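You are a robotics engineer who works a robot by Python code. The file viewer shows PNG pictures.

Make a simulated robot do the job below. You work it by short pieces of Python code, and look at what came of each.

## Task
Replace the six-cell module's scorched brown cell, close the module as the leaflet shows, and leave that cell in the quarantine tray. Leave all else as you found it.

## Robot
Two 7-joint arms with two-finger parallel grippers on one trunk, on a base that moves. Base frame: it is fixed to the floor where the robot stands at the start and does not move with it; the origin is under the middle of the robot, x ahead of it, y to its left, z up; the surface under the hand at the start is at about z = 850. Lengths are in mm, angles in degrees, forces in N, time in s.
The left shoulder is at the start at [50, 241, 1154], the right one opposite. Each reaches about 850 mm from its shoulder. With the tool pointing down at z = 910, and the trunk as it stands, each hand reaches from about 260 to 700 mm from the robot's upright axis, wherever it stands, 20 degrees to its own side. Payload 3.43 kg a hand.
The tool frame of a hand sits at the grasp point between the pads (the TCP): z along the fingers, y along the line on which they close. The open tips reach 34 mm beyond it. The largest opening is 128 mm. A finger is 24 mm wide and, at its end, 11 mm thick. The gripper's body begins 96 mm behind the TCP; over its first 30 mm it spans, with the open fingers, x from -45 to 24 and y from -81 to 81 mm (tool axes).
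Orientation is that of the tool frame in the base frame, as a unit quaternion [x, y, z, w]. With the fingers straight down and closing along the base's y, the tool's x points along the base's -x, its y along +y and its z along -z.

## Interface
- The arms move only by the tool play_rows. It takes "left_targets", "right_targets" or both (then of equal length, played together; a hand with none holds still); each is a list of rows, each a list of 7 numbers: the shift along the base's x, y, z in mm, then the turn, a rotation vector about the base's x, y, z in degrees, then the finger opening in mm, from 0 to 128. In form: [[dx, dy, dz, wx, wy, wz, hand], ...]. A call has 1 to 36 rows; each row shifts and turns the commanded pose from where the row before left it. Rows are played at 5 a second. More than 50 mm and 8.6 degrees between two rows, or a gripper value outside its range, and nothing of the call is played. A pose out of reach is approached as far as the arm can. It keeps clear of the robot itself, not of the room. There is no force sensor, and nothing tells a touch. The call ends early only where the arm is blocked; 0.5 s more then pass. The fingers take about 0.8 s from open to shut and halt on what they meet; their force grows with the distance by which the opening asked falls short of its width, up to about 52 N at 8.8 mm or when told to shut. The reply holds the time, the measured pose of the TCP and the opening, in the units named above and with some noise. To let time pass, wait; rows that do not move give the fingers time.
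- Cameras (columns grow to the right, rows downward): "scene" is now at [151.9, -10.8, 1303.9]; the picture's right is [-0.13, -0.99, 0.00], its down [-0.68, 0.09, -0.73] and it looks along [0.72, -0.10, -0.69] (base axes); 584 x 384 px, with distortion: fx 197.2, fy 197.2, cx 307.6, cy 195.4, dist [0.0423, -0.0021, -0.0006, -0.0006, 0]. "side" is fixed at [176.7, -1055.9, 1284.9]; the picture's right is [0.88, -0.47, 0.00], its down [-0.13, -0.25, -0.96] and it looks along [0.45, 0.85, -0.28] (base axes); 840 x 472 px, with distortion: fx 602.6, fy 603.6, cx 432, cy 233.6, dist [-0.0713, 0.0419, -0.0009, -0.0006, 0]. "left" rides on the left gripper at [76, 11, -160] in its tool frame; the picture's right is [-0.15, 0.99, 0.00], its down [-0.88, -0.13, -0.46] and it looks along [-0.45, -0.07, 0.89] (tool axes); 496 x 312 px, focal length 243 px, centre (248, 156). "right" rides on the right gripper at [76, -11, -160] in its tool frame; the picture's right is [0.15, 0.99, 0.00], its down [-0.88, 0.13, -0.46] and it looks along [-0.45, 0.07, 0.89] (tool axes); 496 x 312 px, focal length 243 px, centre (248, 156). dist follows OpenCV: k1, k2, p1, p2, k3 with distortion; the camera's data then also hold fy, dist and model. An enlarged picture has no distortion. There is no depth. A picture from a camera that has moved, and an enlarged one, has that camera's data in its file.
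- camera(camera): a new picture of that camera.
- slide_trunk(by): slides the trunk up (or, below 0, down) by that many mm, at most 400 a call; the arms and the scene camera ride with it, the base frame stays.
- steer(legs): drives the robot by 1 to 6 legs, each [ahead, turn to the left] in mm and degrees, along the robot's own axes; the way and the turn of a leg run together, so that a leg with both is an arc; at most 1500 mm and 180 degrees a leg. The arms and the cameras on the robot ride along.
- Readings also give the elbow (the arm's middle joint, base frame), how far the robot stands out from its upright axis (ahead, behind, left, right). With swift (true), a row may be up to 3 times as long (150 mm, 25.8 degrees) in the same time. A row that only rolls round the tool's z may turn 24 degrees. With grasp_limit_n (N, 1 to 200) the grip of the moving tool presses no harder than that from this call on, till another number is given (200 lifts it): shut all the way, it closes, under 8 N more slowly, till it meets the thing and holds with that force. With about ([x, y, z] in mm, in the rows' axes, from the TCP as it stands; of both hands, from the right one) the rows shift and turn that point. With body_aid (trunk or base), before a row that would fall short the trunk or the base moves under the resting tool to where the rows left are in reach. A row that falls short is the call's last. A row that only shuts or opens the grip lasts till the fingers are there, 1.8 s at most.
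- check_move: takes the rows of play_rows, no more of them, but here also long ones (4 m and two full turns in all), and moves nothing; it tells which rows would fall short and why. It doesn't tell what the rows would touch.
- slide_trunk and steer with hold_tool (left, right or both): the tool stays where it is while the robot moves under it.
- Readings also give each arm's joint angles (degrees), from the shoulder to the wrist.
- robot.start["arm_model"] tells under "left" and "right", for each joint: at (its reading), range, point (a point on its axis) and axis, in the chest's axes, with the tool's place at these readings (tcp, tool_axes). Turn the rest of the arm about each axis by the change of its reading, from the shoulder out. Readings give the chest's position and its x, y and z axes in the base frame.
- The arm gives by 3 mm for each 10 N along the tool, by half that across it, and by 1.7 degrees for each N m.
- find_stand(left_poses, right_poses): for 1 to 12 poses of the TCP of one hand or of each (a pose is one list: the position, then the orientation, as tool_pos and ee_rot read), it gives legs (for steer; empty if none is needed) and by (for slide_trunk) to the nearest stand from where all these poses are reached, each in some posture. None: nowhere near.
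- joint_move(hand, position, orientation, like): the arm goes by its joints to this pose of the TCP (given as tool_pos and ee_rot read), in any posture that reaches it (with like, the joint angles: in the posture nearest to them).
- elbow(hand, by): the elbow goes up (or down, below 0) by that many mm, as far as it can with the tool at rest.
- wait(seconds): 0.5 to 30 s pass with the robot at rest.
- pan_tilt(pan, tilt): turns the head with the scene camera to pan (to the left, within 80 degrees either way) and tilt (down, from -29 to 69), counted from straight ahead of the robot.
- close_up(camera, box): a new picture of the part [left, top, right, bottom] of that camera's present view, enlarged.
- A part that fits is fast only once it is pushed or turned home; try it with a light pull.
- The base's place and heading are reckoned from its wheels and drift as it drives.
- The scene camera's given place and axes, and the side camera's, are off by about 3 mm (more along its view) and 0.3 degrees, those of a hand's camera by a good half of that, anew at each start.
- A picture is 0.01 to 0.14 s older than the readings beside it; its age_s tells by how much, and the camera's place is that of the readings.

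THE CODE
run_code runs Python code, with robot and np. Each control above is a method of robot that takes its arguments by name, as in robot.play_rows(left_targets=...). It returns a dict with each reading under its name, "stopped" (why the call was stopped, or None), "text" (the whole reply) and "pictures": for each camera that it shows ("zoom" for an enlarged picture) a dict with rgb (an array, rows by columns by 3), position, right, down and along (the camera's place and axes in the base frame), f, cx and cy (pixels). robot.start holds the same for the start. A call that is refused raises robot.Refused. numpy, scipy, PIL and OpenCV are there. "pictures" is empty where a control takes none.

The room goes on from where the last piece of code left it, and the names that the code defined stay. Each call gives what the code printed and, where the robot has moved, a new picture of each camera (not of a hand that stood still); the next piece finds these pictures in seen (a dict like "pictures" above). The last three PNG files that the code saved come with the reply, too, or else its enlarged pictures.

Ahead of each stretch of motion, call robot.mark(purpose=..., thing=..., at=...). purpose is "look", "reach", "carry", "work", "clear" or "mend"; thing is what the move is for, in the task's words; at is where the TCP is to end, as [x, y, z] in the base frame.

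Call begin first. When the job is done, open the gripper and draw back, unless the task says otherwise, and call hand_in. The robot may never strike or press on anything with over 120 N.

Request:
begin()

```text
The code runs in /workdir/runs/start0.
clock: 0.0
left_tool_pos: [418.8, 135.6, 1152.6]
left_ee_rot: [-0.001, 1.0, -0.001, -0.001]
left_width: 128.0
left_joint angles: [110.0, 30.2, -72.9, 92.7, -69.6, 115.2, -110.2]
left_elbow: [309.4, 381.5, 1252.3]
right_tool_pos: [389.0, -294.4, 1151.1]
right_ee_rot: [0.0, 1.0, 0.0, 0.0]
right_width: 128.2
right_joint angles: [-15.8, 136.5, 34.3, 102.2, -44.5, 89.8, -146.9]
right_elbow: [130.5, -447.2, 1373.1]
trunk travel left (down, up): [-325.0, 76.0]
robot x, y, heading: [2.3, 2.7, 0.1]
stands out: [465.0, 280.0, 449.0, 521.0]
chest position: [0.2, 0.8, 1154.6]
chest axes: [[1.0, 0.0, 0.0], [0.0, 1.0, 0.0], [0.0, 0.0, 1.0]]
head pan, tilt: [-7.5, 43.3]
at 0 s; pictures: scene, right, left, side
```

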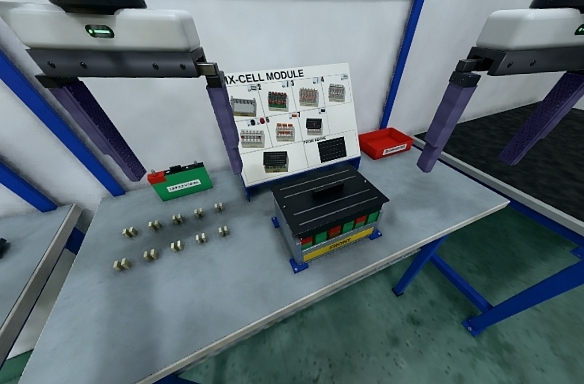

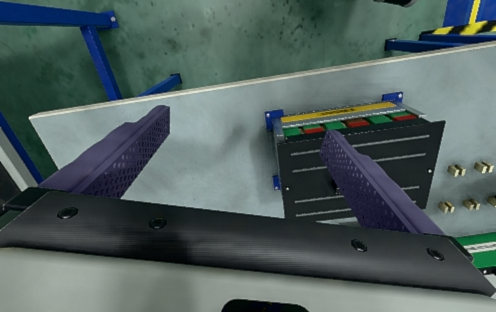

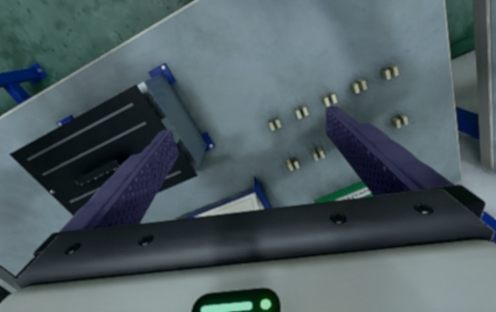

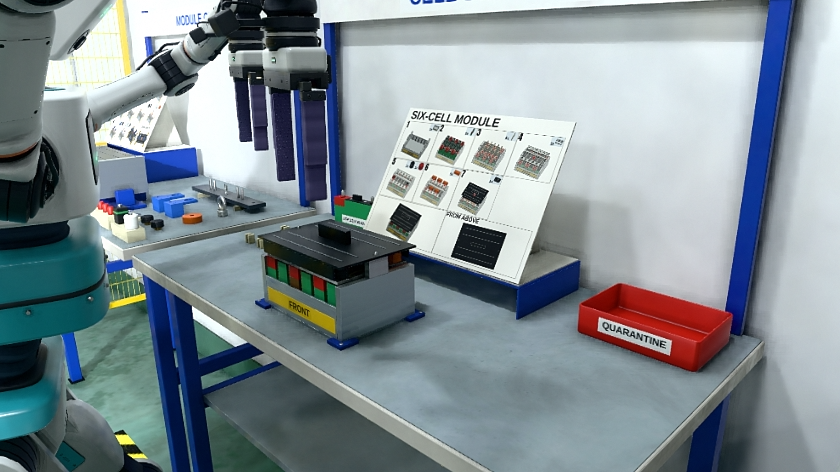

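```python
from PIL import Image
import cv2
def save(p,name):
    Image.fromarray(np.asarray(p['rgb']).astype('uint8')).save(name)
def zoom(cam,box,name):
    r=robot.close_up(camera=cam,box=box)
    p=r['pictures']['zoom']; save(p,name); return p
z1=zoom('side',[370,100,580,290],'z1.png')
z2=zoom('scene',[215,55,375,195],'z2.png')
z3=zoom('side',[240,190,440,360],'z3.png')
print({k:v for k,v in z1.items() if k!='rgb'}, z1['rgb'].shape)
print(robot.start.keys())
print(robot.start['arm_model'])
print({k:v for k,v in robot.start['pictures']['scene'].items() if k!='rgb'})
```

```text
{'position': array([  176.7, -1055.9,  1284.9]), 'right': array([ 0.8844, -0.4667,  0.    ]), 'down': array([-0.1317, -0.2496, -0.9593]), 'along': array([ 0.4477,  0.8485, -0.2822]), 'f': 1497.3, 'cx': 311.9, 'cy': 333.6, 'age_s': 0.075} (475, 840, 3)
dict_keys(['stopped', 'text', 'clock', 'left_tool_pos', 'left_ee_rot', 'left_width', 'left_joint angles', 'left_elbow', 'right_tool_pos', 'right_ee_rot', 'right_width', 'right_joint angles', 'right_elbow', 'trunk travel left (down, up)', 'robot x, y, heading', 'stands out', 'chest position', 'chest axes', 'head pan, tilt', 'pictures', 'arm_model'])
{'left': {'at': [109.98, 30.23, -72.94, 92.66, -69.57, 115.16, -110.18], 'range': [[-66.0, 170.0], [-23.0, 147.0], [-147.0, 147.0], [2.0, 144.0], [-164.0, 164.0], [-115.0, 115.0], [-172.0, 172.0]], 'point': [[50.0, 176.8, 0.0], [50.0, 241.2, 0.0], [125.5, 288.0, 27.5], [308.8, 380.7, 100.3], [355.5, 308.5, 147.5], [419.5, 135.4, 234.5], [419.5, 135.4, 179.5]], 'axis': [[0.0, -1.0, 0.0], [-0.3417, 0.0, 0.9398], [-0.812, -0.5034, -0.2953], [0.4655, -0.2535, -0.8479], [-0.3139, 0.8485, -0.426], [0.9379, 0.3468, -0.0004], [0.0, 0.001, 1.0]], 'slides': [False, False, False, False, False, False, False], 'tcp':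 [419.5, 135.2, -1.5], 'tool_axes': [[-1.0, -0.0019, 0.0], [-0.0019, 1.0, -0.001], [0.0, -0.001, -1.0]]}, 'right': {'at': [-15.78, 136.48, 34.33, 102.25, -44.51, 89.85, -146.94], 'range': [[-66.0, 170.0], [-23.0, 147.0], [-147.0, 147.0], [2.0, 144.0], [-164.0, 164.0], [-115.0, 115.0], [-172.0, 172.0]], 'point': [[50.0, -176.7, 0.0], [50.0, -241.1, 0.0], [68.3, -305.2, 64.9], [129.1, -446.4, 219.3], [217.3, -405.8, 233.4], [388.2, -294.4, 232.9], [388.2, -294.5, 177.9]], 'axis': [[0.0, -1.0, 0.0], [-0.9623, 0.0, 0.272], [0.1972, -0.6886, 0.6978], [-0.3881, 0.5988, 0.7006], [0.838, 0.5457, -0.0023], [-0.5457, 0.838, -0.0006], [0.0007, -0.0003, -1.0]], 'slides': [False, False, False, False, False, False, False], 'tcp': [388.4, -294.5, -3.1], 'tool_axes': [[-1.0, -0.0002, -0.0007], [-0.0002, 1.0, -0.0003], [0.0007, -0.0003, -1.0]]}}
{'position': array([ 151.9,  -10.8, 1303.9]), 'right': array([-0.1312, -0.9914,  0.    ]), 'down': array([-0.68  ,  0.09  , -0.7276]), 'along': array([ 0.7213, -0.0955, -0.686 ]), 'f': 197.2, 'cx': 307.6, 'cy': 195.4, 'fy': 197.2, 'dist': array([ 0.0423, -0.0021, -0.0006, -0.0006,  0.    ]), 'model': 'radial', 'age_s': 0.043}
at 0 s; pictures: z1.png, z2.png, z3.png
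```

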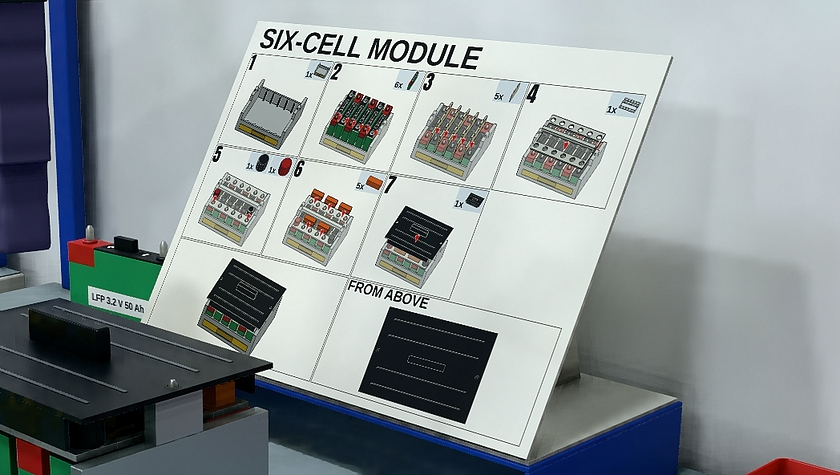

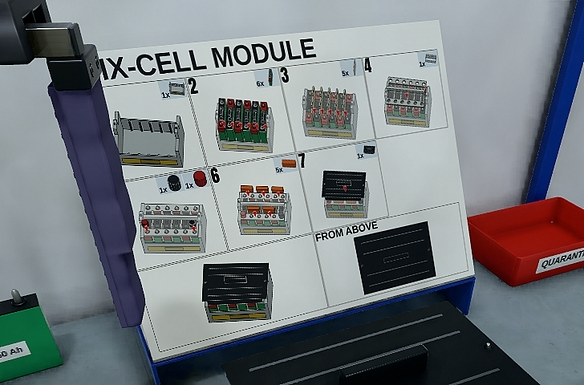

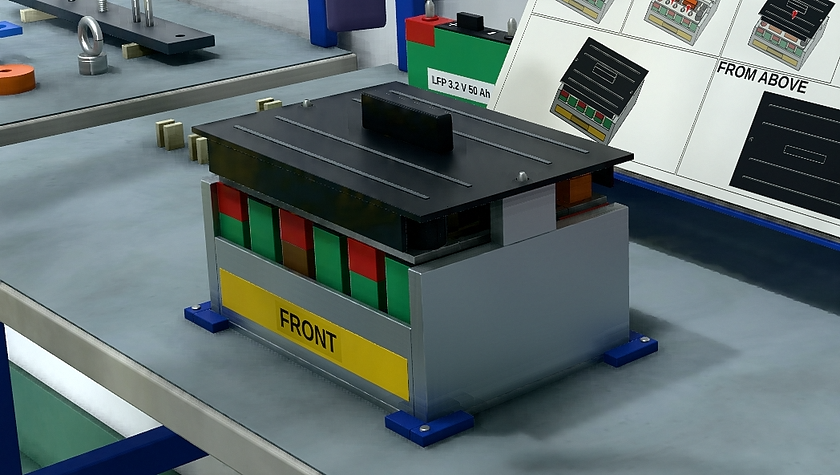

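```python
z1=zoom('side',[395,118,475,170],'z1.png')
z2=zoom('side',[465,122,565,185],'z2.png')
z3=zoom('side',[382,155,470,212],'z3.png')
```

```text
at 0 s; pictures: z1.png, z2.png, z3.png
```

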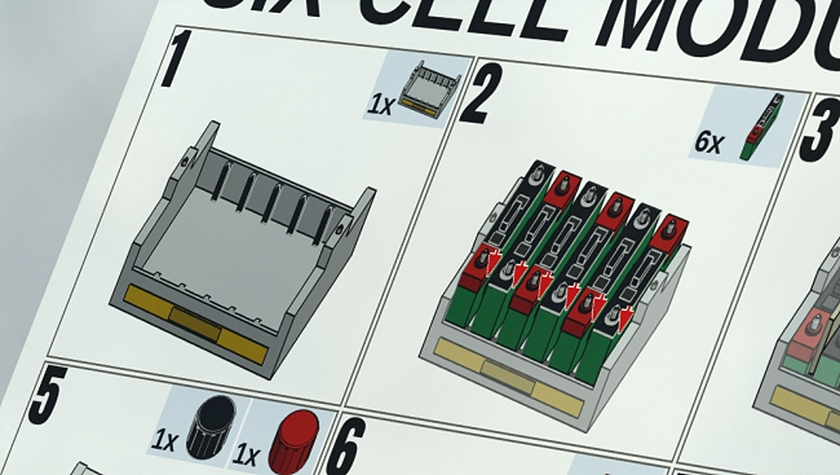

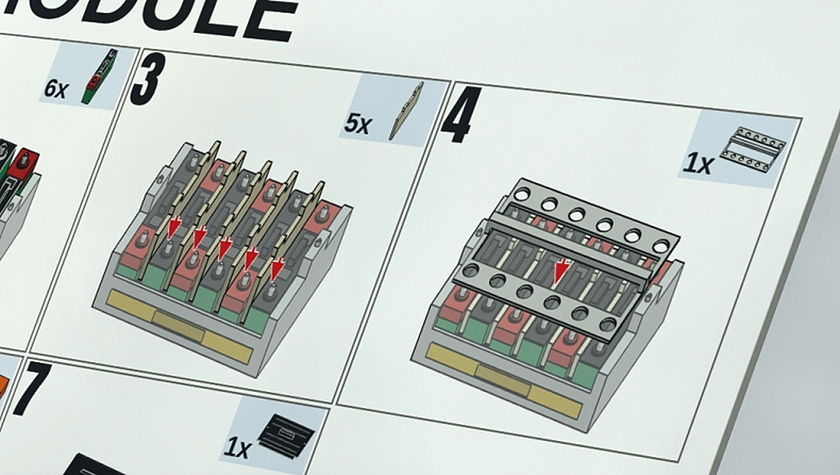

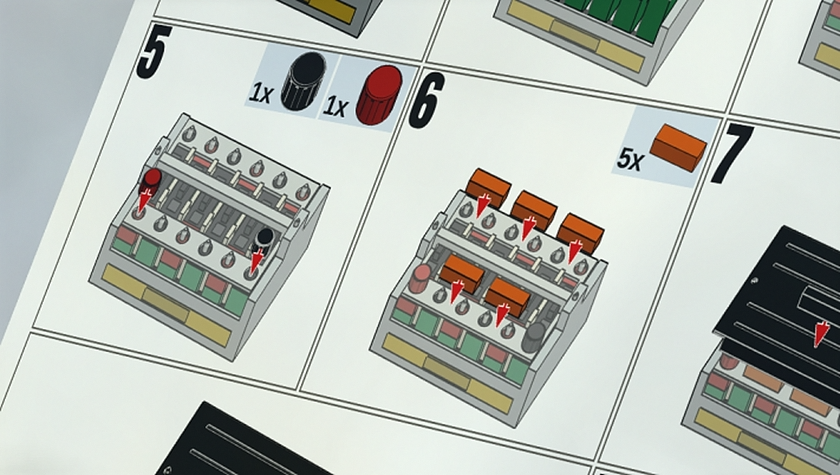

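```python
z1=zoom('scene',[228,80,298,120],'z1.png')
z2=zoom('scene',[290,72,360,112],'z2.png')
z3=zoom('scene',[235,112,305,152],'z3.png')
```

```text
at 0 s; pictures: z1.png, z2.png, z3.png
```

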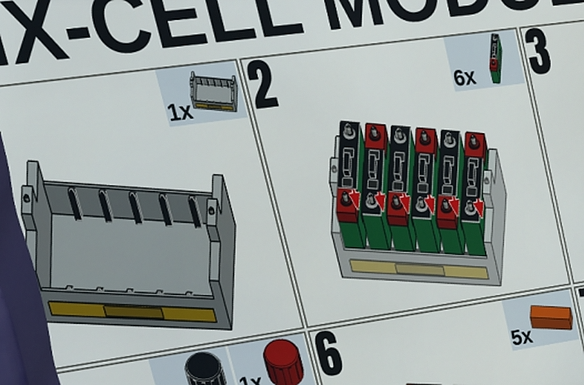

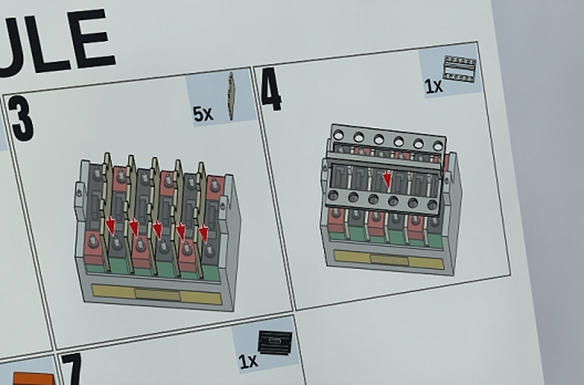

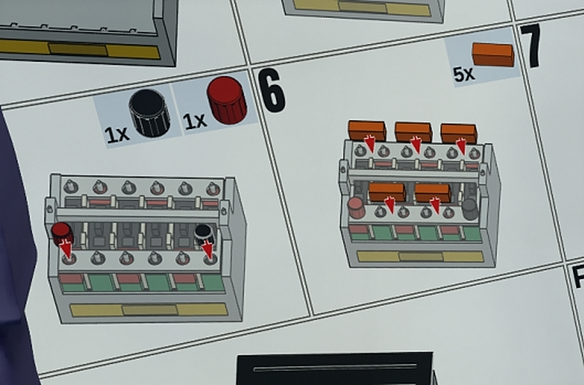

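```python
z1=zoom('scene',[262,155,402,280],'z1.png')
z2=zoom('scene',[100,150,250,280],'z2.png')
z3=zoom('side',[320,185,390,235],'z3.png')
```

```text
at 0 s; pictures: z1.png, z2.png, z3.png
```

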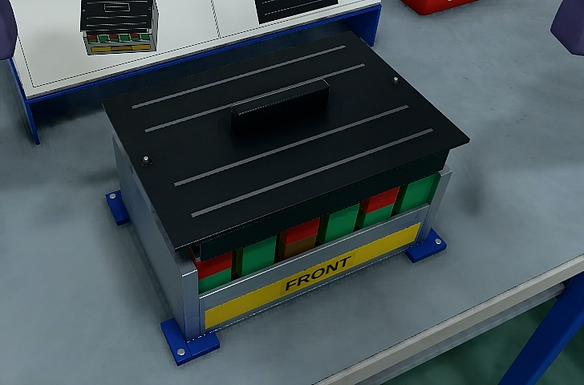

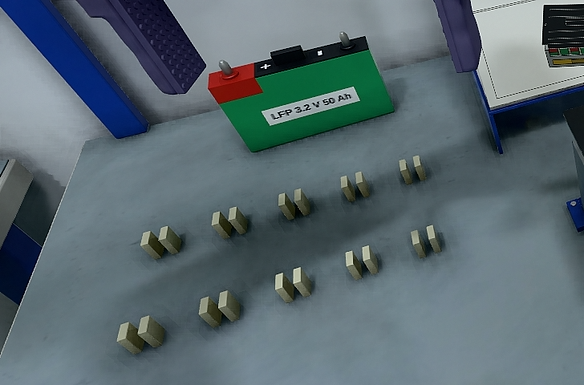

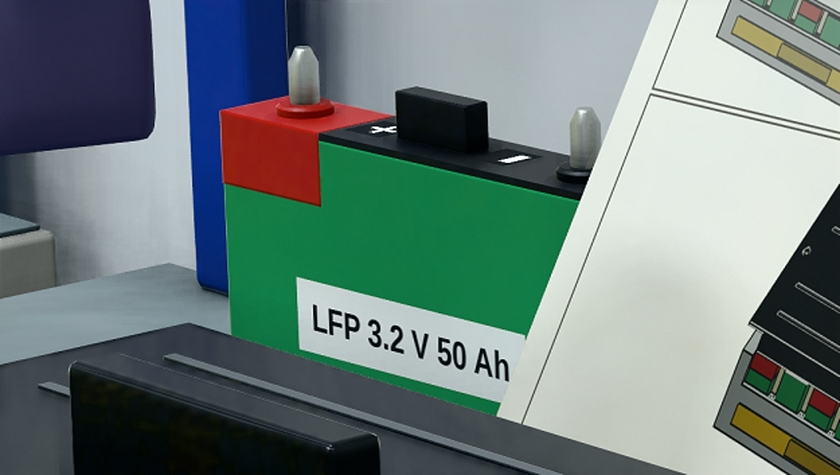

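```python
z4=zoom('right',[255,80,455,230],'z1.png')
z5=zoom('left',[255,50,425,185],'z2.png')
z6=zoom('left',[0,55,230,225],'z3.png')
```

```text
at 0 s; pictures: z1.png, z2.png, z3.png
```

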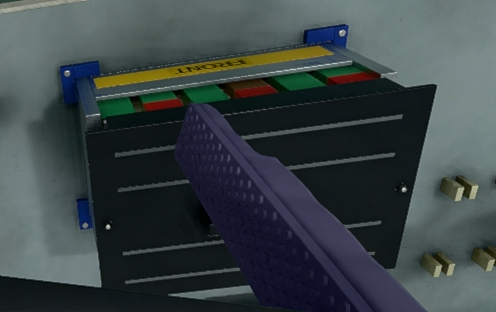

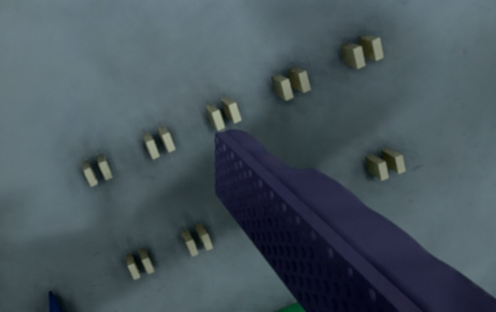

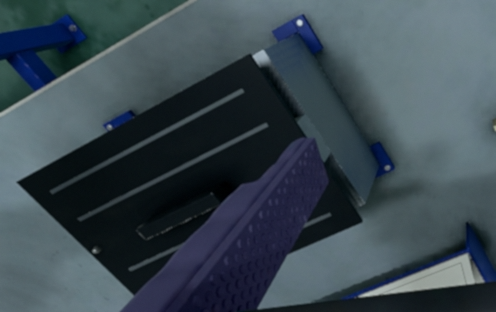

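```python
from scipy.spatial.transform import Rotation as R
np.set_printoptions(precision=1,suppress=True,linewidth=150)
def ray(p,u,v):
    x=(u-p['cx'])/p['f']; y=(v-p['cy'])/p.get('fy',p['f'])
    if 'dist' in p and p['dist'] is not None:
        K=np.array([[p['f'],0,p['cx']],[0,p.get('fy',p['f']),p['cy']],[0,0,1]])
        x,y=cv2.undistortPoints(np.array([[[u,v]]],float),K,np.array(p['dist'],float))[0,0]
    d=np.array(p['along'])+x*np.array(p['right'])+y*np.array(p['down'])
    return np.array(p['position'],float),d/np.linalg.norm(d)
def hit(p,u,v,z):
    o,d=ray(p,u,v); return o+d*(z-o[2])/d[2]
def tri(*obs):
    A=np.zeros((3,3));b=np.zeros(3);rs=[]
    for p,u,v in obs:
        o,d=ray(p,u,v);M=np.eye(3)-np.outer(d,d);A+=M;b+=M@o;rs.append((o,M))
    X=np.linalg.solve(A,b)
    return X,np.array([np.linalg.norm(M@(X-o)) for o,M in rs])
def proj(p,X):
    X=np.atleast_2d(np.array(X,float))-np.array(p['position'])
    z=X@np.array(p['along']);x=X@np.array(p['right'])/z;y=X@np.array(p['down'])/z
    if 'dist' in p and p['dist'] is not None:
        k1,k2,p1,p2,k3=p['dist'];r2=x*x+y*y;g=1+k1*r2+k2*r2**2+k3*r2**3
        x,y=x*g+2*p1*x*y+p2*(r2+2*x*x),y*g+p1*(r2+2*y*y)+2*p2*x*y
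    return np.stack([p['cx']+p['f']*x,p['cy']+p.get('fy',p['f'])*y],1)
def saveg(p,name,s=2,grid=50,pts=None,gain=1.0,gamma=1.0):
    im=np.asarray(p['rgb']).astype('float')
    im=(255*np.clip(im*gain/255,0,1)**gamma).astype('uint8')
    im=cv2.resize(im,None,fx=s,fy=s,interpolation=cv2.INTER_CUBIC)
    h,w=p['rgb'].shape[:2]
    if grid:
        for u in range(0,w,grid):
            cv2.line(im,(int((u+.5)*s),0),(int((u+.5)*s),8),(255,255,0),1);cv2.putText(im,str(u),(int(u*s)+2,20),0,0.4,(255,255,0),1)
        for v in range(0,h,grid):
            cv2.line(im,(0,int((v+.5)*s)),(8,int((v+.5)*s)),(255,255,0),1);cv2.putText(im,str(v),(10,int(v*s)+4),0,0.4,(255,255,0),1)
    if pts is not None:
        for u,v in proj(p,pts):
            if abs(u)<5000 and abs(v)<5000:
                cv2.drawMarker(im,(int(round((u+.5)*s-.5)),int(round((v+.5)*s-.5))),(255,0,255),cv2.MARKER_CROSS,9,1)
    Image.fromarray(im).save(name)
def Z(cam,box):
    return robot.close_up(camera=cam,box=box)['pictures']['zoom']
a=Z('scene',[265,160,395,275]); b=Z('side',[248,205,432,355]); c=Z('right',[258,85,452,230])
saveg(a,'a.png',gamma=.6);saveg(b,'b.png',gamma=.6);saveg(c,'c.png',gamma=.6)
```

```text
at 0 s; pictures: a.png, b.png, c.png
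```

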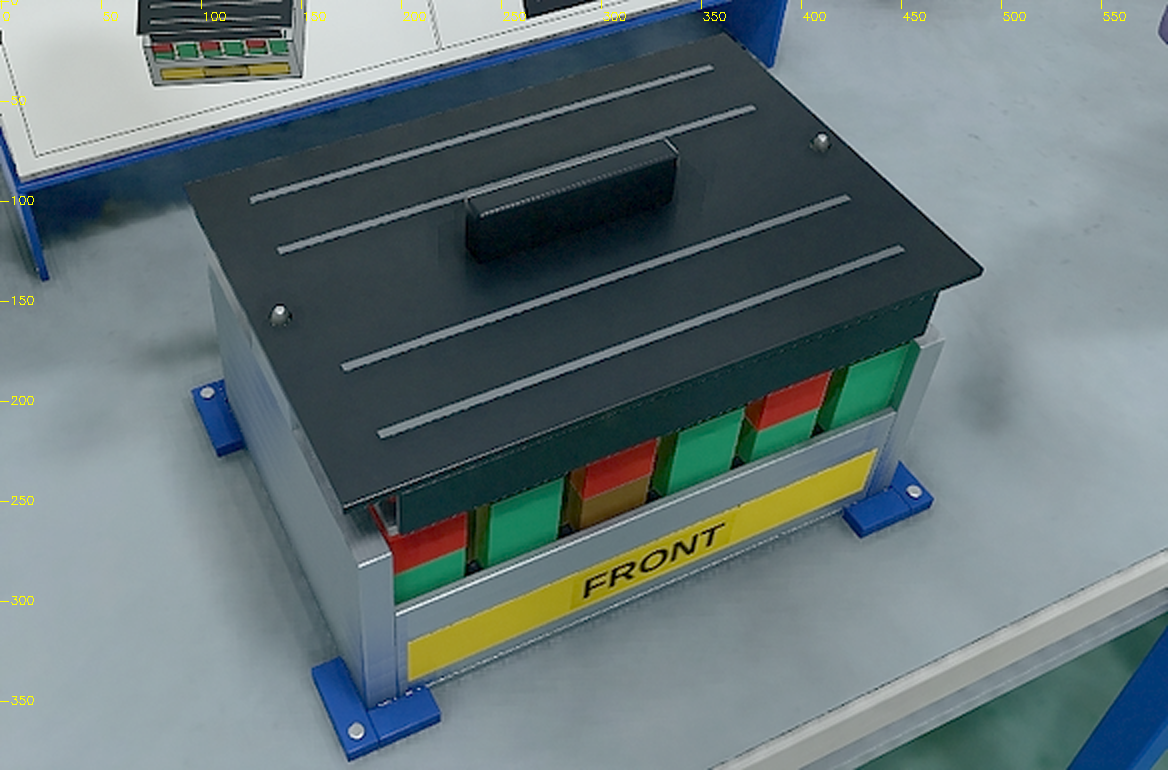

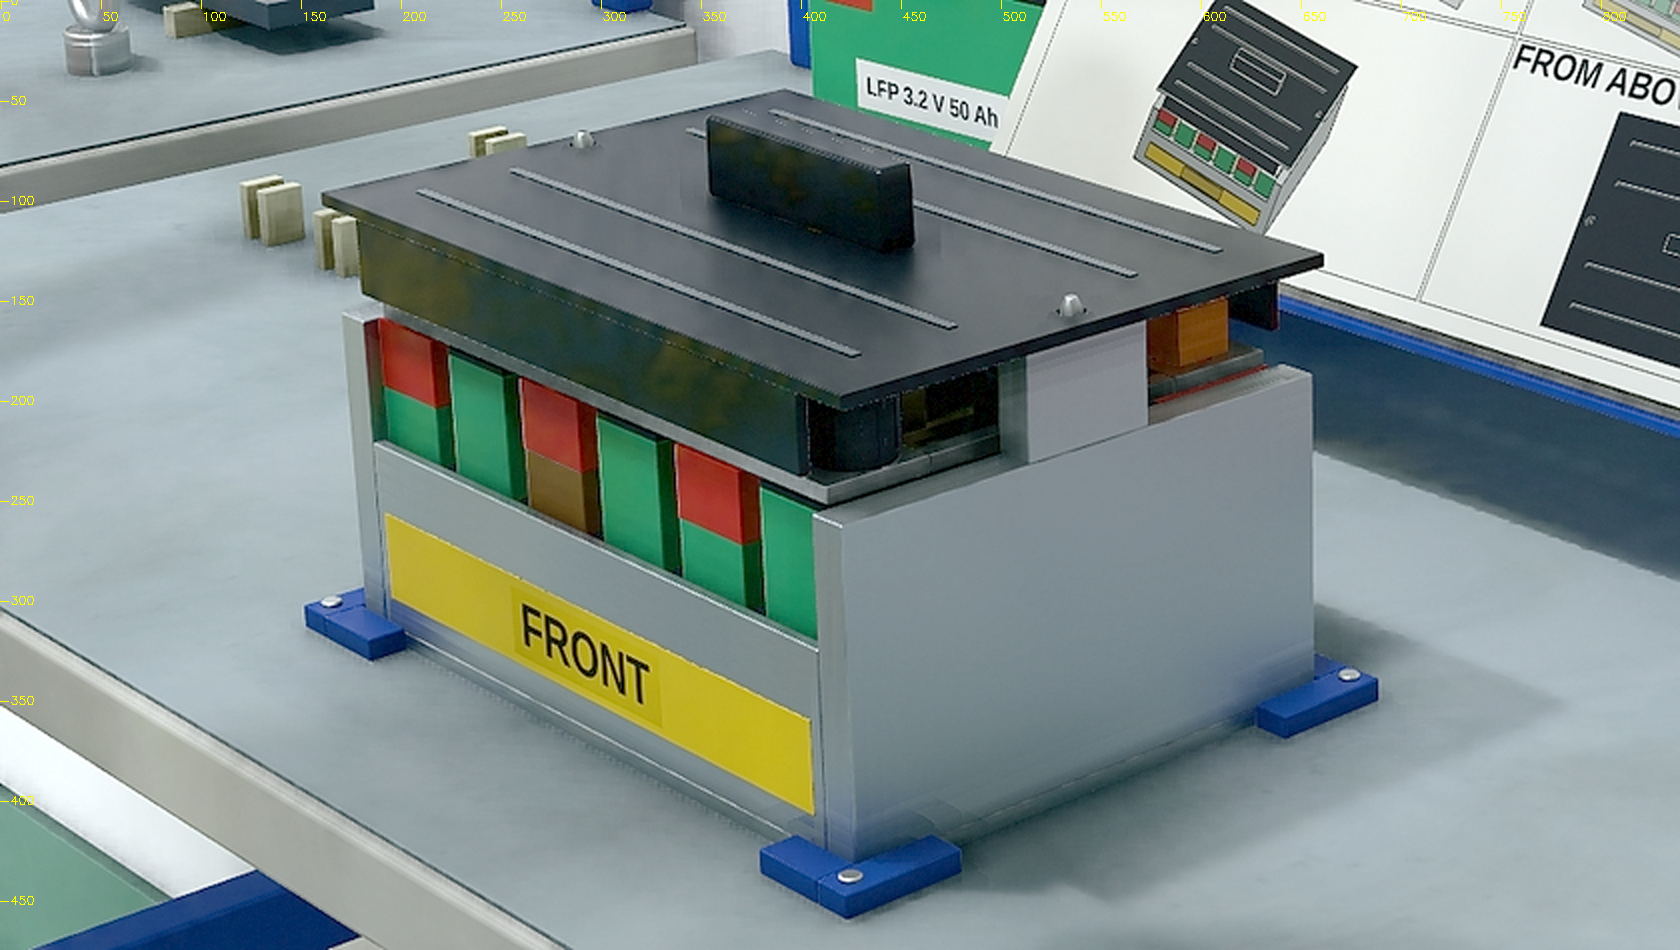

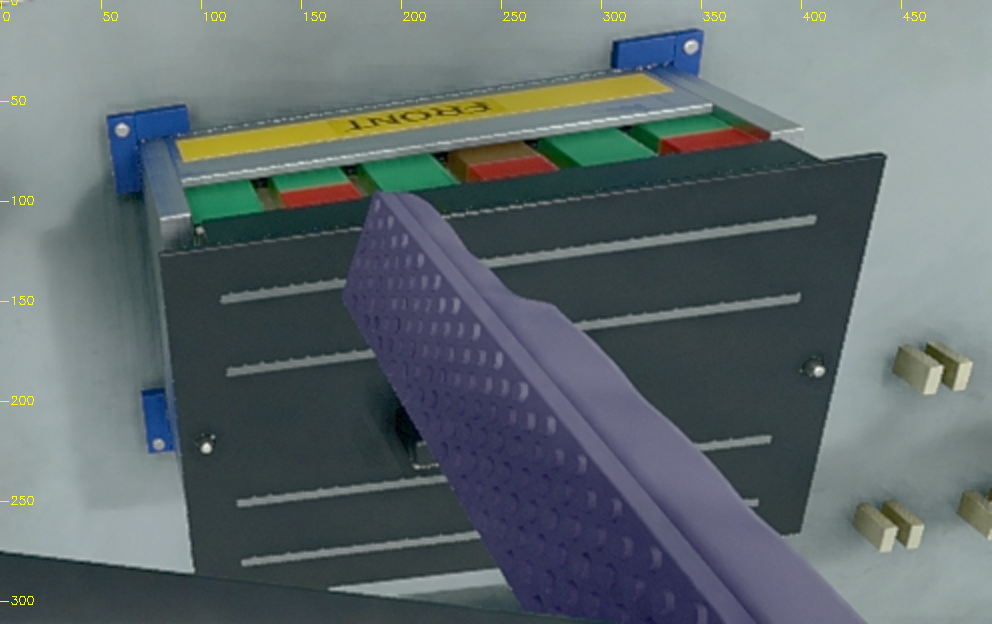

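```python
def D(p,U,V,s=2): return (p,(U+.5)/s-.5,(V+.5)/s-.5)
pts={
'lidFL':[D(a,344,505),D(b,323,192),D(c,885,156)],
'lidFR':[D(a,982,269),D(b,843,397),D(c,161,255)],
'lidBR':[D(a,724,33),D(b,1323,254)],
'lidBL':[D(a,187,186),D(b,786,90),D(c,801,532)],
'pinL':[D(a,280,310),D(b,584,132),D(c,819,371)],
'pinR':[D(a,823,138),D(b,1072,296),D(c,207,448)],
'scrFL':[D(a,356,731),D(b,331,601),D(c,691,47)],
'scrFR':[D(a,914,491),D(b,850,875),D(c,122,129)],
'scrBR':[D(b,1349,675),D(c,159,444)],
'hFL':[D(a,479,213),D(b,707,120)],
'hFR':[D(a,678,153),D(b,884,169)],
'hBR':[D(a,668,141),D(b,910,163)],
'hFLb':[D(a,480,264),D(b,710,194)],
'wallFLo':[D(a,360,563),D(b,343,315),D(c,803,130)],
'wallFRo':[D(a,944,339),D(b,841,524),D(c,162,218)],
'frontTopL':[D(a,396,612),D(b,377,446),D(c,710,105)],
}
P={}
for k,o in pts.items():
    P[k],e=tri(*o);print(k,P[k],e)
for k1,k2 in [('lidFL','lidFR'),('pinL','pinR'),('scrFL','scrFR'),('lidFL','lidBL'),('lidFR','lidBR')]:
    d=P[k2]-P[k1];print(k1,k2,np.linalg.norm(d),np.degrees(np.arctan2(d[1],d[0])))
```

```text
lidFL [381.2 -14.2 982.9] [0.3 2.9 3.2]
lidFR [ 452.1 -241.   981.8] [1.2 1.3 2.3]
lidBR [ 601.3 -193.7  981.6] [0.5 0.5]
lidBL [530.8  31.6 983.1] [1.2 2.1 3.1]
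pinL [459.3   0.4 986.5] [0.8 2.4 3.1]
pinR [ 524.5 -208.9  986.3] [1.9 1.2 2.8]
scrFL [374.1 -11.9 859.8] [0.7 2.9 3.5]
scrFR [ 446.8 -246.1  859.7] [1.3 1.5 2.6]
scrBR [ 608.9 -197.   861.7] [2.3 2.3]
hFL [ 474.1  -68.2 1005.6] [1.2 1.2]
hFR [ 497.8 -142.5 1006.1] [0.4 0.4]
hBR [ 505.4 -140.9 1006. ] [0.8 0.8]
hFLb [473.1 -68.8 983.9] [0.4 0.4]
wallFLo [383.7 -17.5 947.8] [0.4 3.5 3.5]
wallFRo [ 451.7 -236.7  947.6] [1.5 1.4 2.6]
frontTopL [387.4 -28.5 911.1] [0.2 3.  3.1]
lidFL lidFR 237.66303570134875 -72.64694511206946
pinL pinR 219.1807914053032 -72.70492481084712
scrFL scrFR 245.23699695793815 -72.75566278140838
lidFL lidBL 156.45678844481958 17.03476234833368
lidFR lidBR 156.48196883155796 17.625808770378168
at 0 s; pictures: none, as the robot has not moved
```

```python
YAW=17.3
C0=np.array([491.7,-104.4,0.])
def setM(c,yaw):
    global C0,YAW,EA,EB
    C0=np.array([c[0],c[1],0.]);YAW=yaw
    EA=np.array([np.cos(np.radians(yaw)),np.sin(np.radians(yaw)),0]);EB=np.array([-EA[1],EA[0],0])
setM(C0,YAW)
def W(a,b,z): return C0+a*EA+b*EB+np.array([0,0,z])
def M(X):
    X=np.array(X,float)-C0; return np.array([X@EA,X@EB,X[...,2]]).T
for k in P: print(k,M(P[k]))
s0=robot.camera(camera='scene')['pictures']['scene']; sd=robot.camera(camera='side')['pictures']['side']
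# top-down rectification at table height
def ortho(p,z,a0,a1,b0,b1,res,name=None,gamma=0.8,grid=50,ret=False):
    A=np.arange(a1,a0,-res);B=np.arange(b1,b0,-res)
    BB,AA=np.meshgrid(B,A)
    X=C0+AA[...,None]*EA+BB[...,None]*EB+np.array([0,0,z])
    uv=proj(p,X.reshape(-1,3)).reshape(len(A),len(B),2).astype('float32')
    im=cv2.remap(np.asarray(p['rgb']),uv[...,0],uv[...,1],cv2.INTER_CUBIC)
    im=(255*(im/255.)**gamma).astype('uint8')
    if grid:
        ov=im.copy()
        for aa in np.arange(np.ceil(a0/grid)*grid,a1,grid):
            y=int(round((a1-aa)/res));cv2.line(ov,(0,y),(im.shape[1],y),(255,255,0),1);cv2.putText(im,'%g'%aa,(2,y-2),0,0.4,(255,255,0),1);cv2.putText(ov,'%g'%aa,(2,y-2),0,0.4,(255,255,0),1)
        for bb in np.arange(np.ceil(b0/grid)*grid,b1,grid):
            x=int(round((b1-bb)/res));cv2.line(ov,(x,0),(x,im.shape[0]),(255,255,0),1);cv2.putText(im,'%g'%bb,(x+2,12),0,0.4,(255,255,0),1);cv2.putText(ov,'%g'%bb,(x+2,12),0,0.4,(255,255,0),1)
        im=cv2.addWeighted(im,0.7,ov,0.3,0)
    if name: Image.fromarray(im).save(name)
    if ret: return im
ortho(s0,850,-300,450,-750,750,1.0,'a.png')
ortho(sd,850,-300,450,-750,750,1.0,'b.png')
```

```text
lidFL [-78.6 119.  982.9]
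lidFR [ -78.4 -118.7  981.8]
lidBR [  78.1 -117.8  981.6]
lidBL [ 77.8 118.2 983.1]
pinL [  0.2 109.7 986.5]
pinR [   0.2 -109.5  986.3]
scrFL [-84.8 123.3 859.8]
scrFR [ -85.  -122.   859.7]
scrBR [  84.4 -123.2  861.7]
hFL [  -6.1   39.8 1005.6]
hFR [  -5.6  -38.2 1006.1]
hBR [   2.2  -38.9 1006. ]
hFLb [ -7.2  39.5 983.9]
wallFLo [-77.3 115.1 947.8]
wallFRo [ -77.5 -114.4  947.6]
frontTopL [-77.  103.4 911.1]
at 0 s; pictures: a.png, b.png
```

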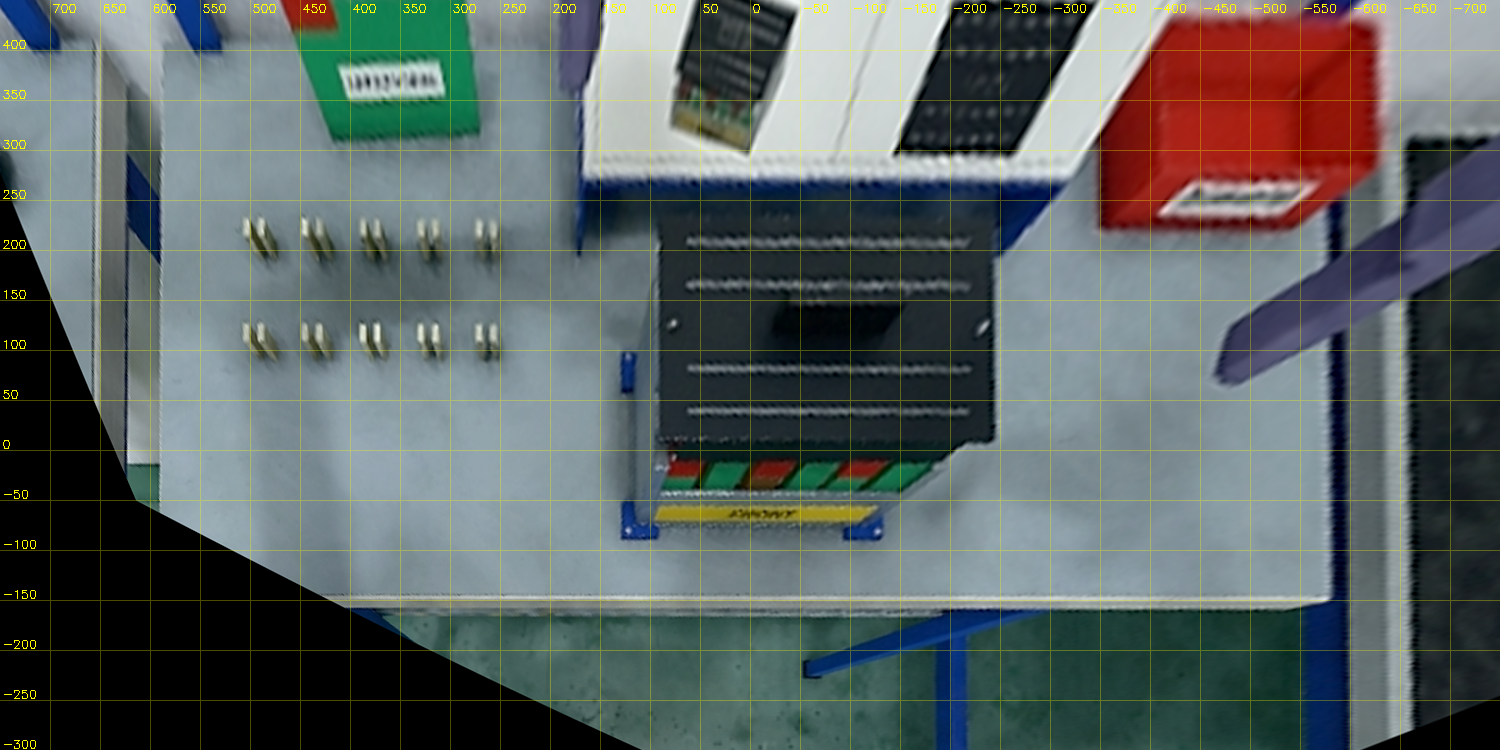

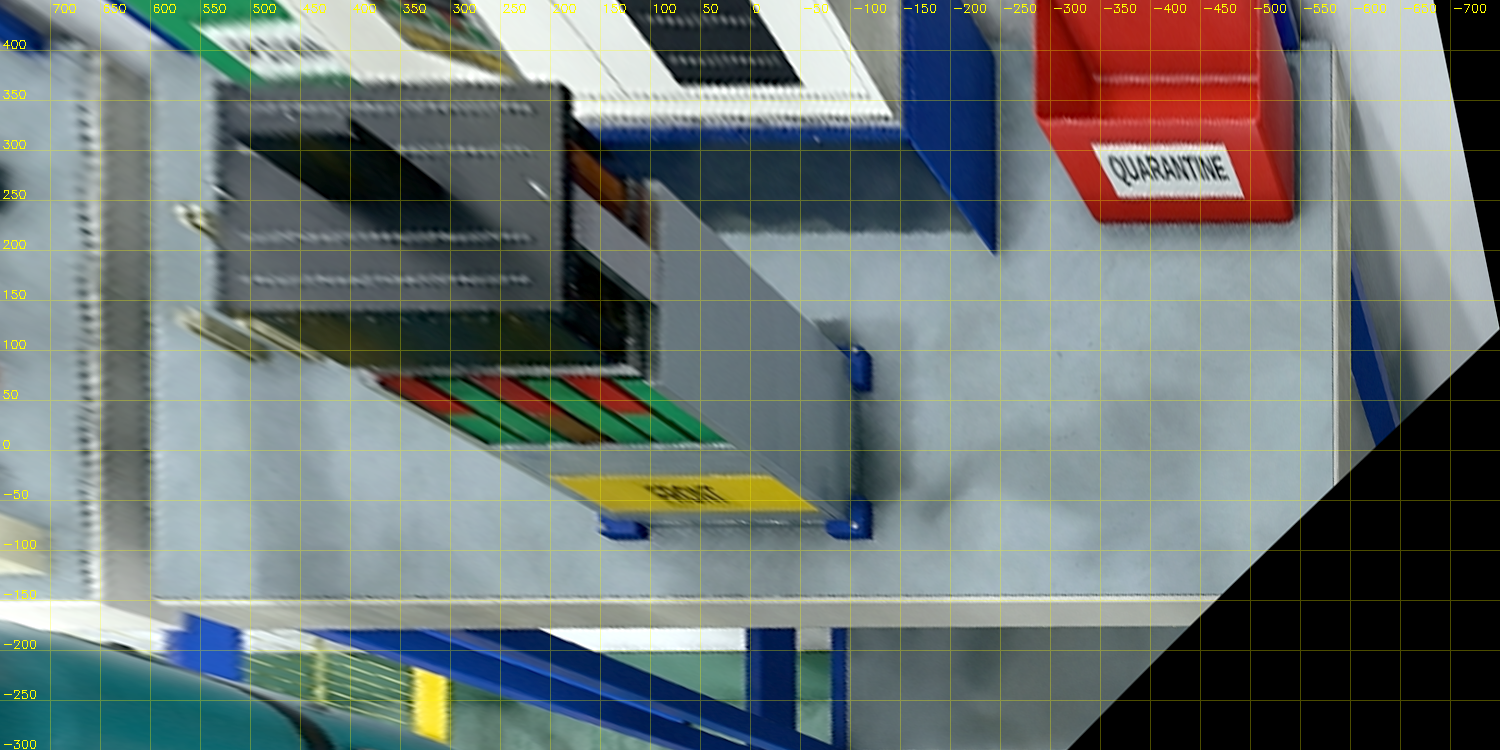

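```python
def Q(yaw,tilt=0):
    # tool down; yaw (deg, base z) of the standard orientation
    r=R.from_euler('z',yaw,degrees=True)*R.from_euler('y',-tilt,degrees=True)*R.from_quat([0,1,0,0])
    return r
def pose(X,r): return [float(v) for v in X]+[float(v) for v in r.as_quat()]
spare=W(325,346,965); tray=W(295,-445,975)
print(spare,tray)
for nm,kw in [('spareL',dict(left_poses=[pose(spare,Q(YAW-90)),pose(spare+[0,0,60],Q(YAW-90))])),
              ('spareL+',dict(left_poses=[pose(spare,Q(YAW+90)),pose(spare+[0,0,60],Q(YAW+90))])),
              ('trayR',dict(right_poses=[pose(tray,Q(YAW-90))])),
              ('both',dict(left_poses=[pose(spare,Q(YAW-90)),pose(W(0,17,965),Q(YAW))],right_poses=[pose(tray,Q(YAW-90)),pose(W(0,17,965),Q(YAW))]))]:
    try:
        r=robot.find_stand(**kw);print(nm,r['text'])
    except Exception as e: print(nm,e)
a=Z('side',[0,230,420,472]);saveg(a,'a.png',gamma=.6)
saveg(robot.camera(camera='right')['pictures']['right'],'b.png',gamma=.6)
```

```text
[699.1 322.6 965. ] [ 905.7 -441.5  975. ]
spareL legs: [[75.0, 0.0], [0.0, -30.0]]
by: 0.0
spareL+ legs: [[75.0, 0.0], [0.0, -30.0]]
by: 0.0
trayR legs: [[0.0, -53.1], [375.0, 0.0], [0.0, 83.1]]
by: 0.0
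both legs: [[0.0, -45.0], [318.2, 0.0], [0.0, 60.0]]
by: 0.0
at 0 s; pictures: scene, side, a.png, b.png
```

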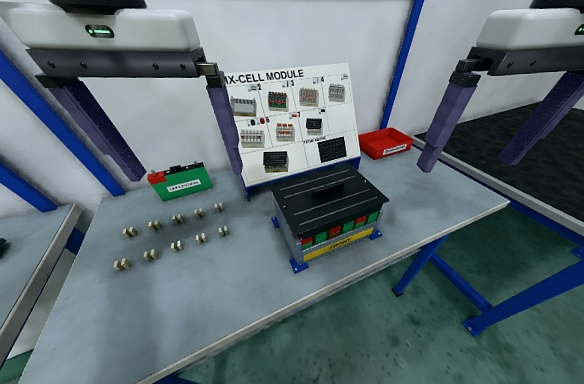

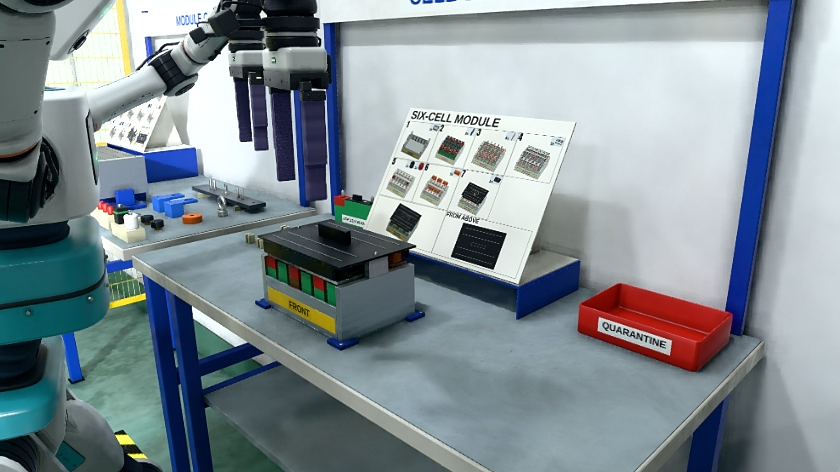

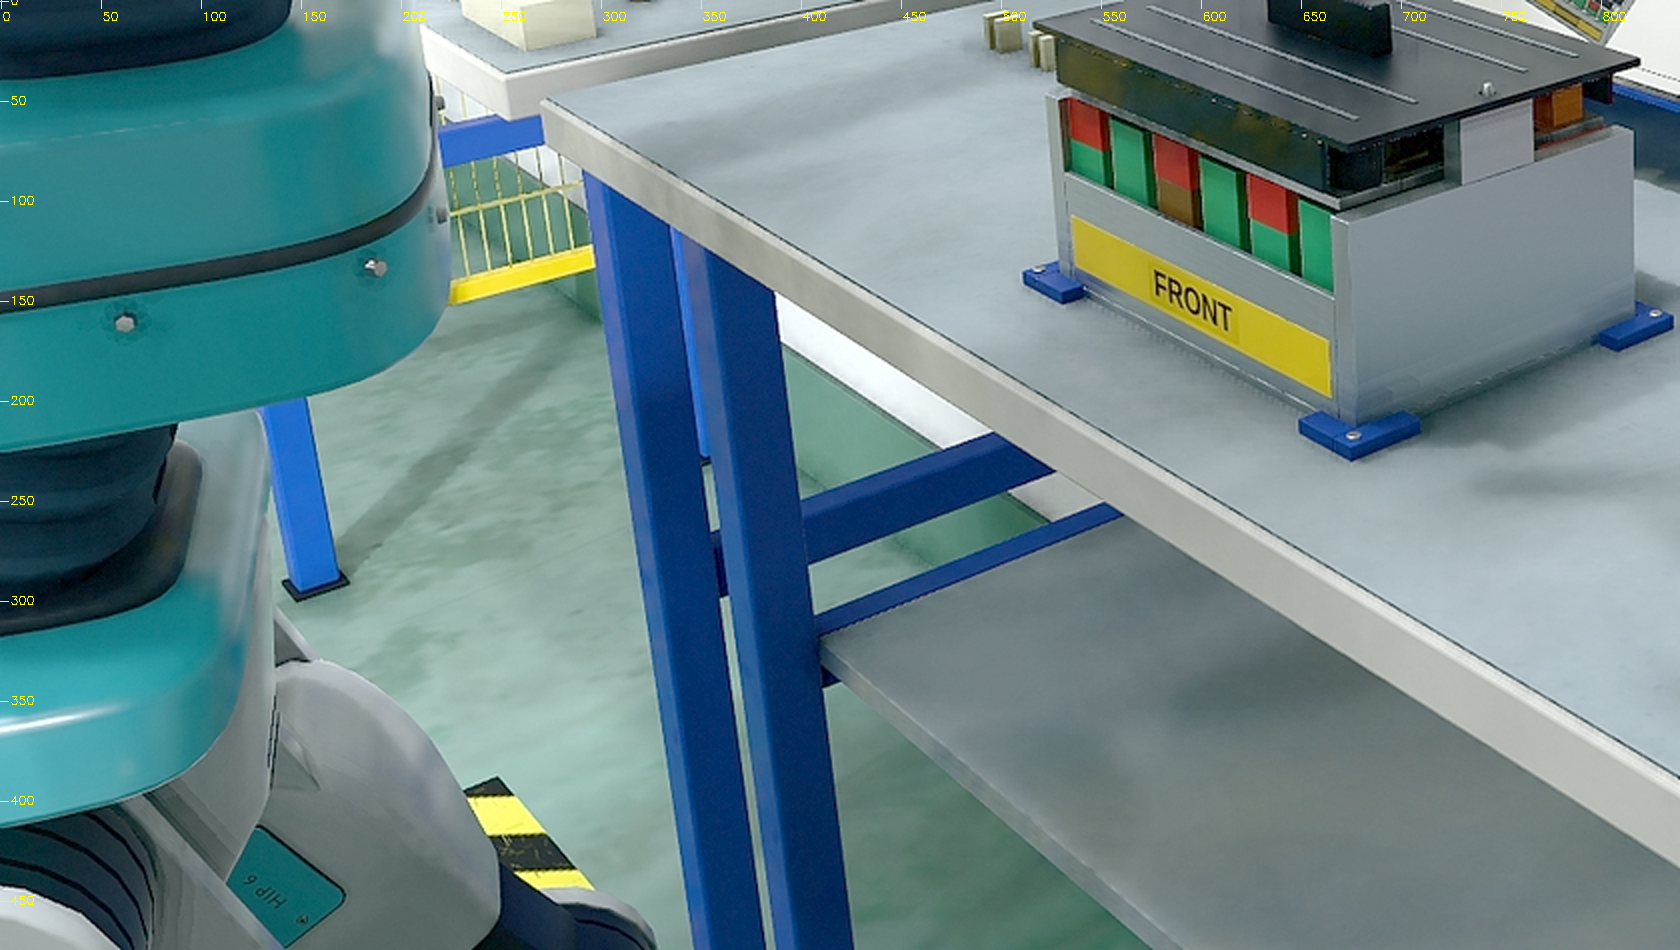

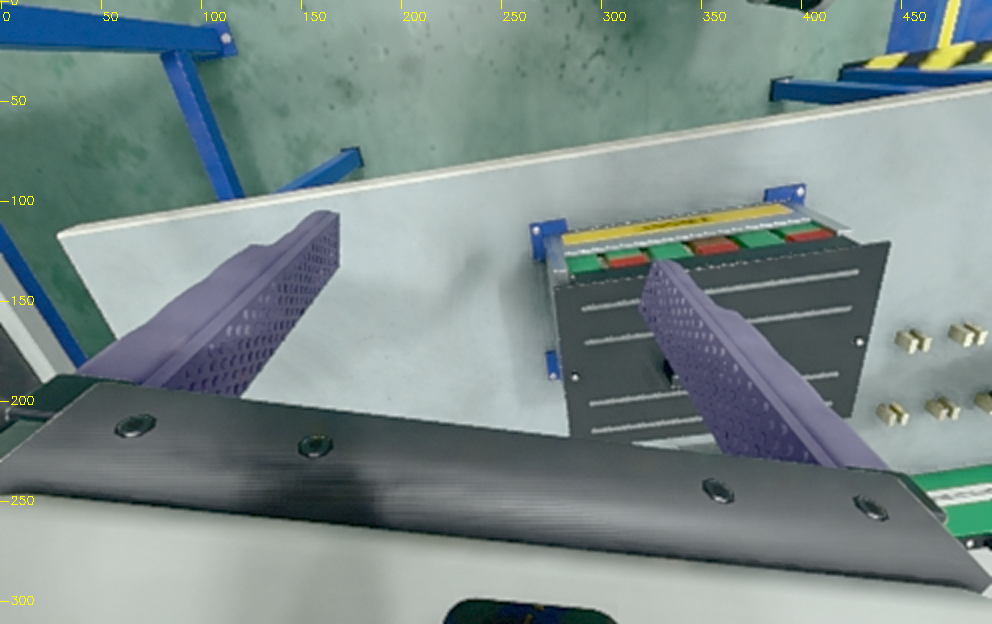

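```python
rr=robot.camera(camera='right')['pictures']['right']
print('leg foot R',M(hit(*D(rr,357,155),0)),'leg foot L',M(hit(*D(rr,778,90),0)))
print('robot bit on floor',hit(*D(rr,790,6),0),hit(*D(rr,790,6),100),hit(*D(rr,790,6),300),hit(*D(rr,790,6),500))
def hit_a(p,u,v,aa):
    o,d=ray(p,u,v); t=(aa-(o-C0)@EA)/(d@EA); return o+t*d
def hit_b(p,u,v,bb):
    o,d=ray(p,u,v); t=(bb-(o-C0)@EB)/(d@EB); return o+t*d
for aa in (-120,-100,-80): print(aa,M(hit_a(*D(a,820,645),aa)),M(hit_a(*D(a,1185,945),aa)))
def hit_y(p,u,v,y):
    o,d=ray(p,u,v); return o+d*(y-o[1])/d[1]
for y in (-100,0,100,200): print(y,hit_y(*D(a,655,935),y),hit_y(*D(a,500,880),y),hit_y(*D(a,450,280),y))
b=Z('right',[330,0,460,60]);saveg(b,'b.png',gamma=.6)
ll=robot.camera(camera='left')['pictures']['left'];saveg(ll,'c.png',gamma=.6)
```

```text
leg foot R [ -74.1 -531.     0. ] leg foot L [-64.3 532.4   0. ]
robot bit on floor [101.9 340.4   0. ] [118.  291.1 100. ] [150.4 192.6 300. ] [182.7  94.  500. ]
-120 [-120.   356.6  569.7] [-120.   -18.7  577.4]
-100 [-100.   407.1  538.8] [-100.    15.6  546.9]
-80 [-80.  457.6 508. ] [-80.   50.  516.4]
-100 [ 168.6 -100.   621.3] [ 114.7 -100.   668.2] [ 132.6 -100.   934.7]
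0 [167.7   0.  551.8] [108.2   0.  603.7] [128.    0.  898.1]
100 [166.9 100.  482.4] [101.8 100.  539.2] [123.3 100.  861.4]
200 [166. 200. 413.] [ 95.3 200.  474.6] [118.7 200.  824.8]
at 0 s; pictures: b.png, c.png
```

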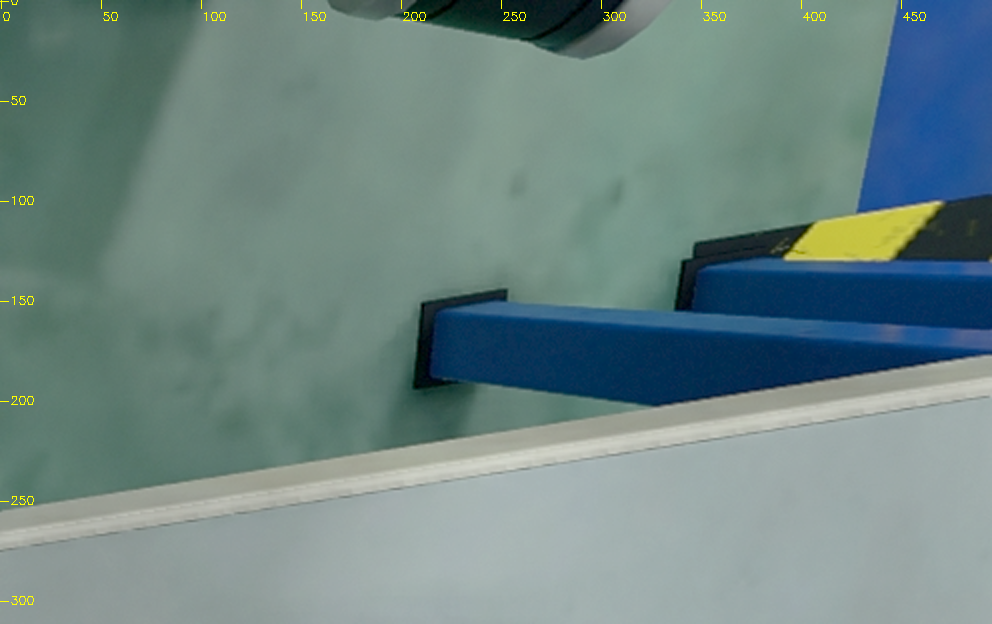

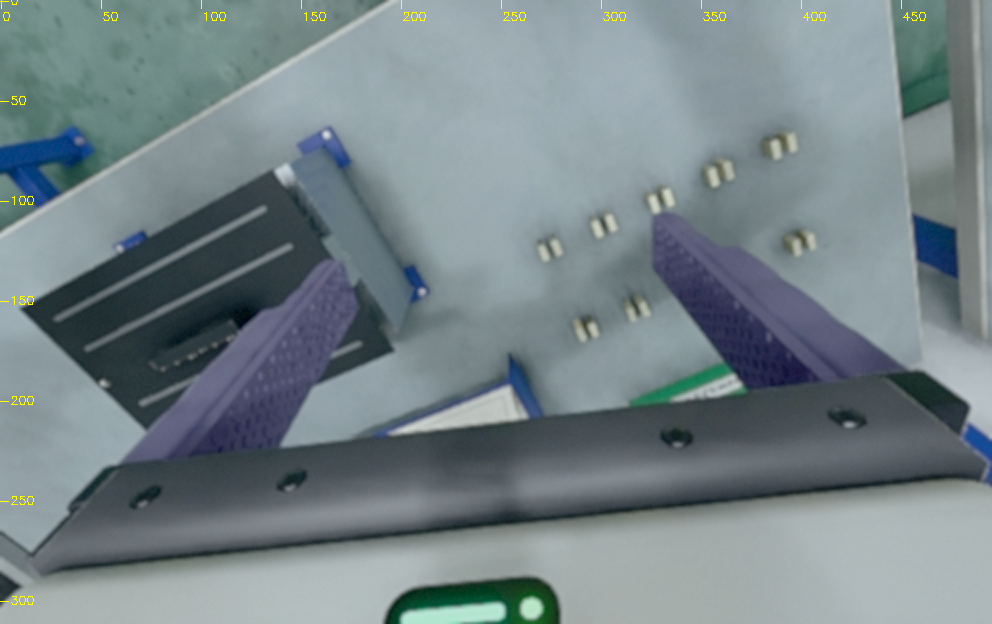

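```python
a=Z('side',[468,130,522,172]);saveg(a,'a.png',gamma=1,grid=0,s=1.5)
b=Z('side',[508,136,562,180]);saveg(b,'b.png',gamma=1,grid=0,s=1.5)
c=Z('side',[325,245,420,290]);saveg(c,'c.png',gamma=.45)
```

```text
at 0 s; pictures: a.png, b.png, c.png
```

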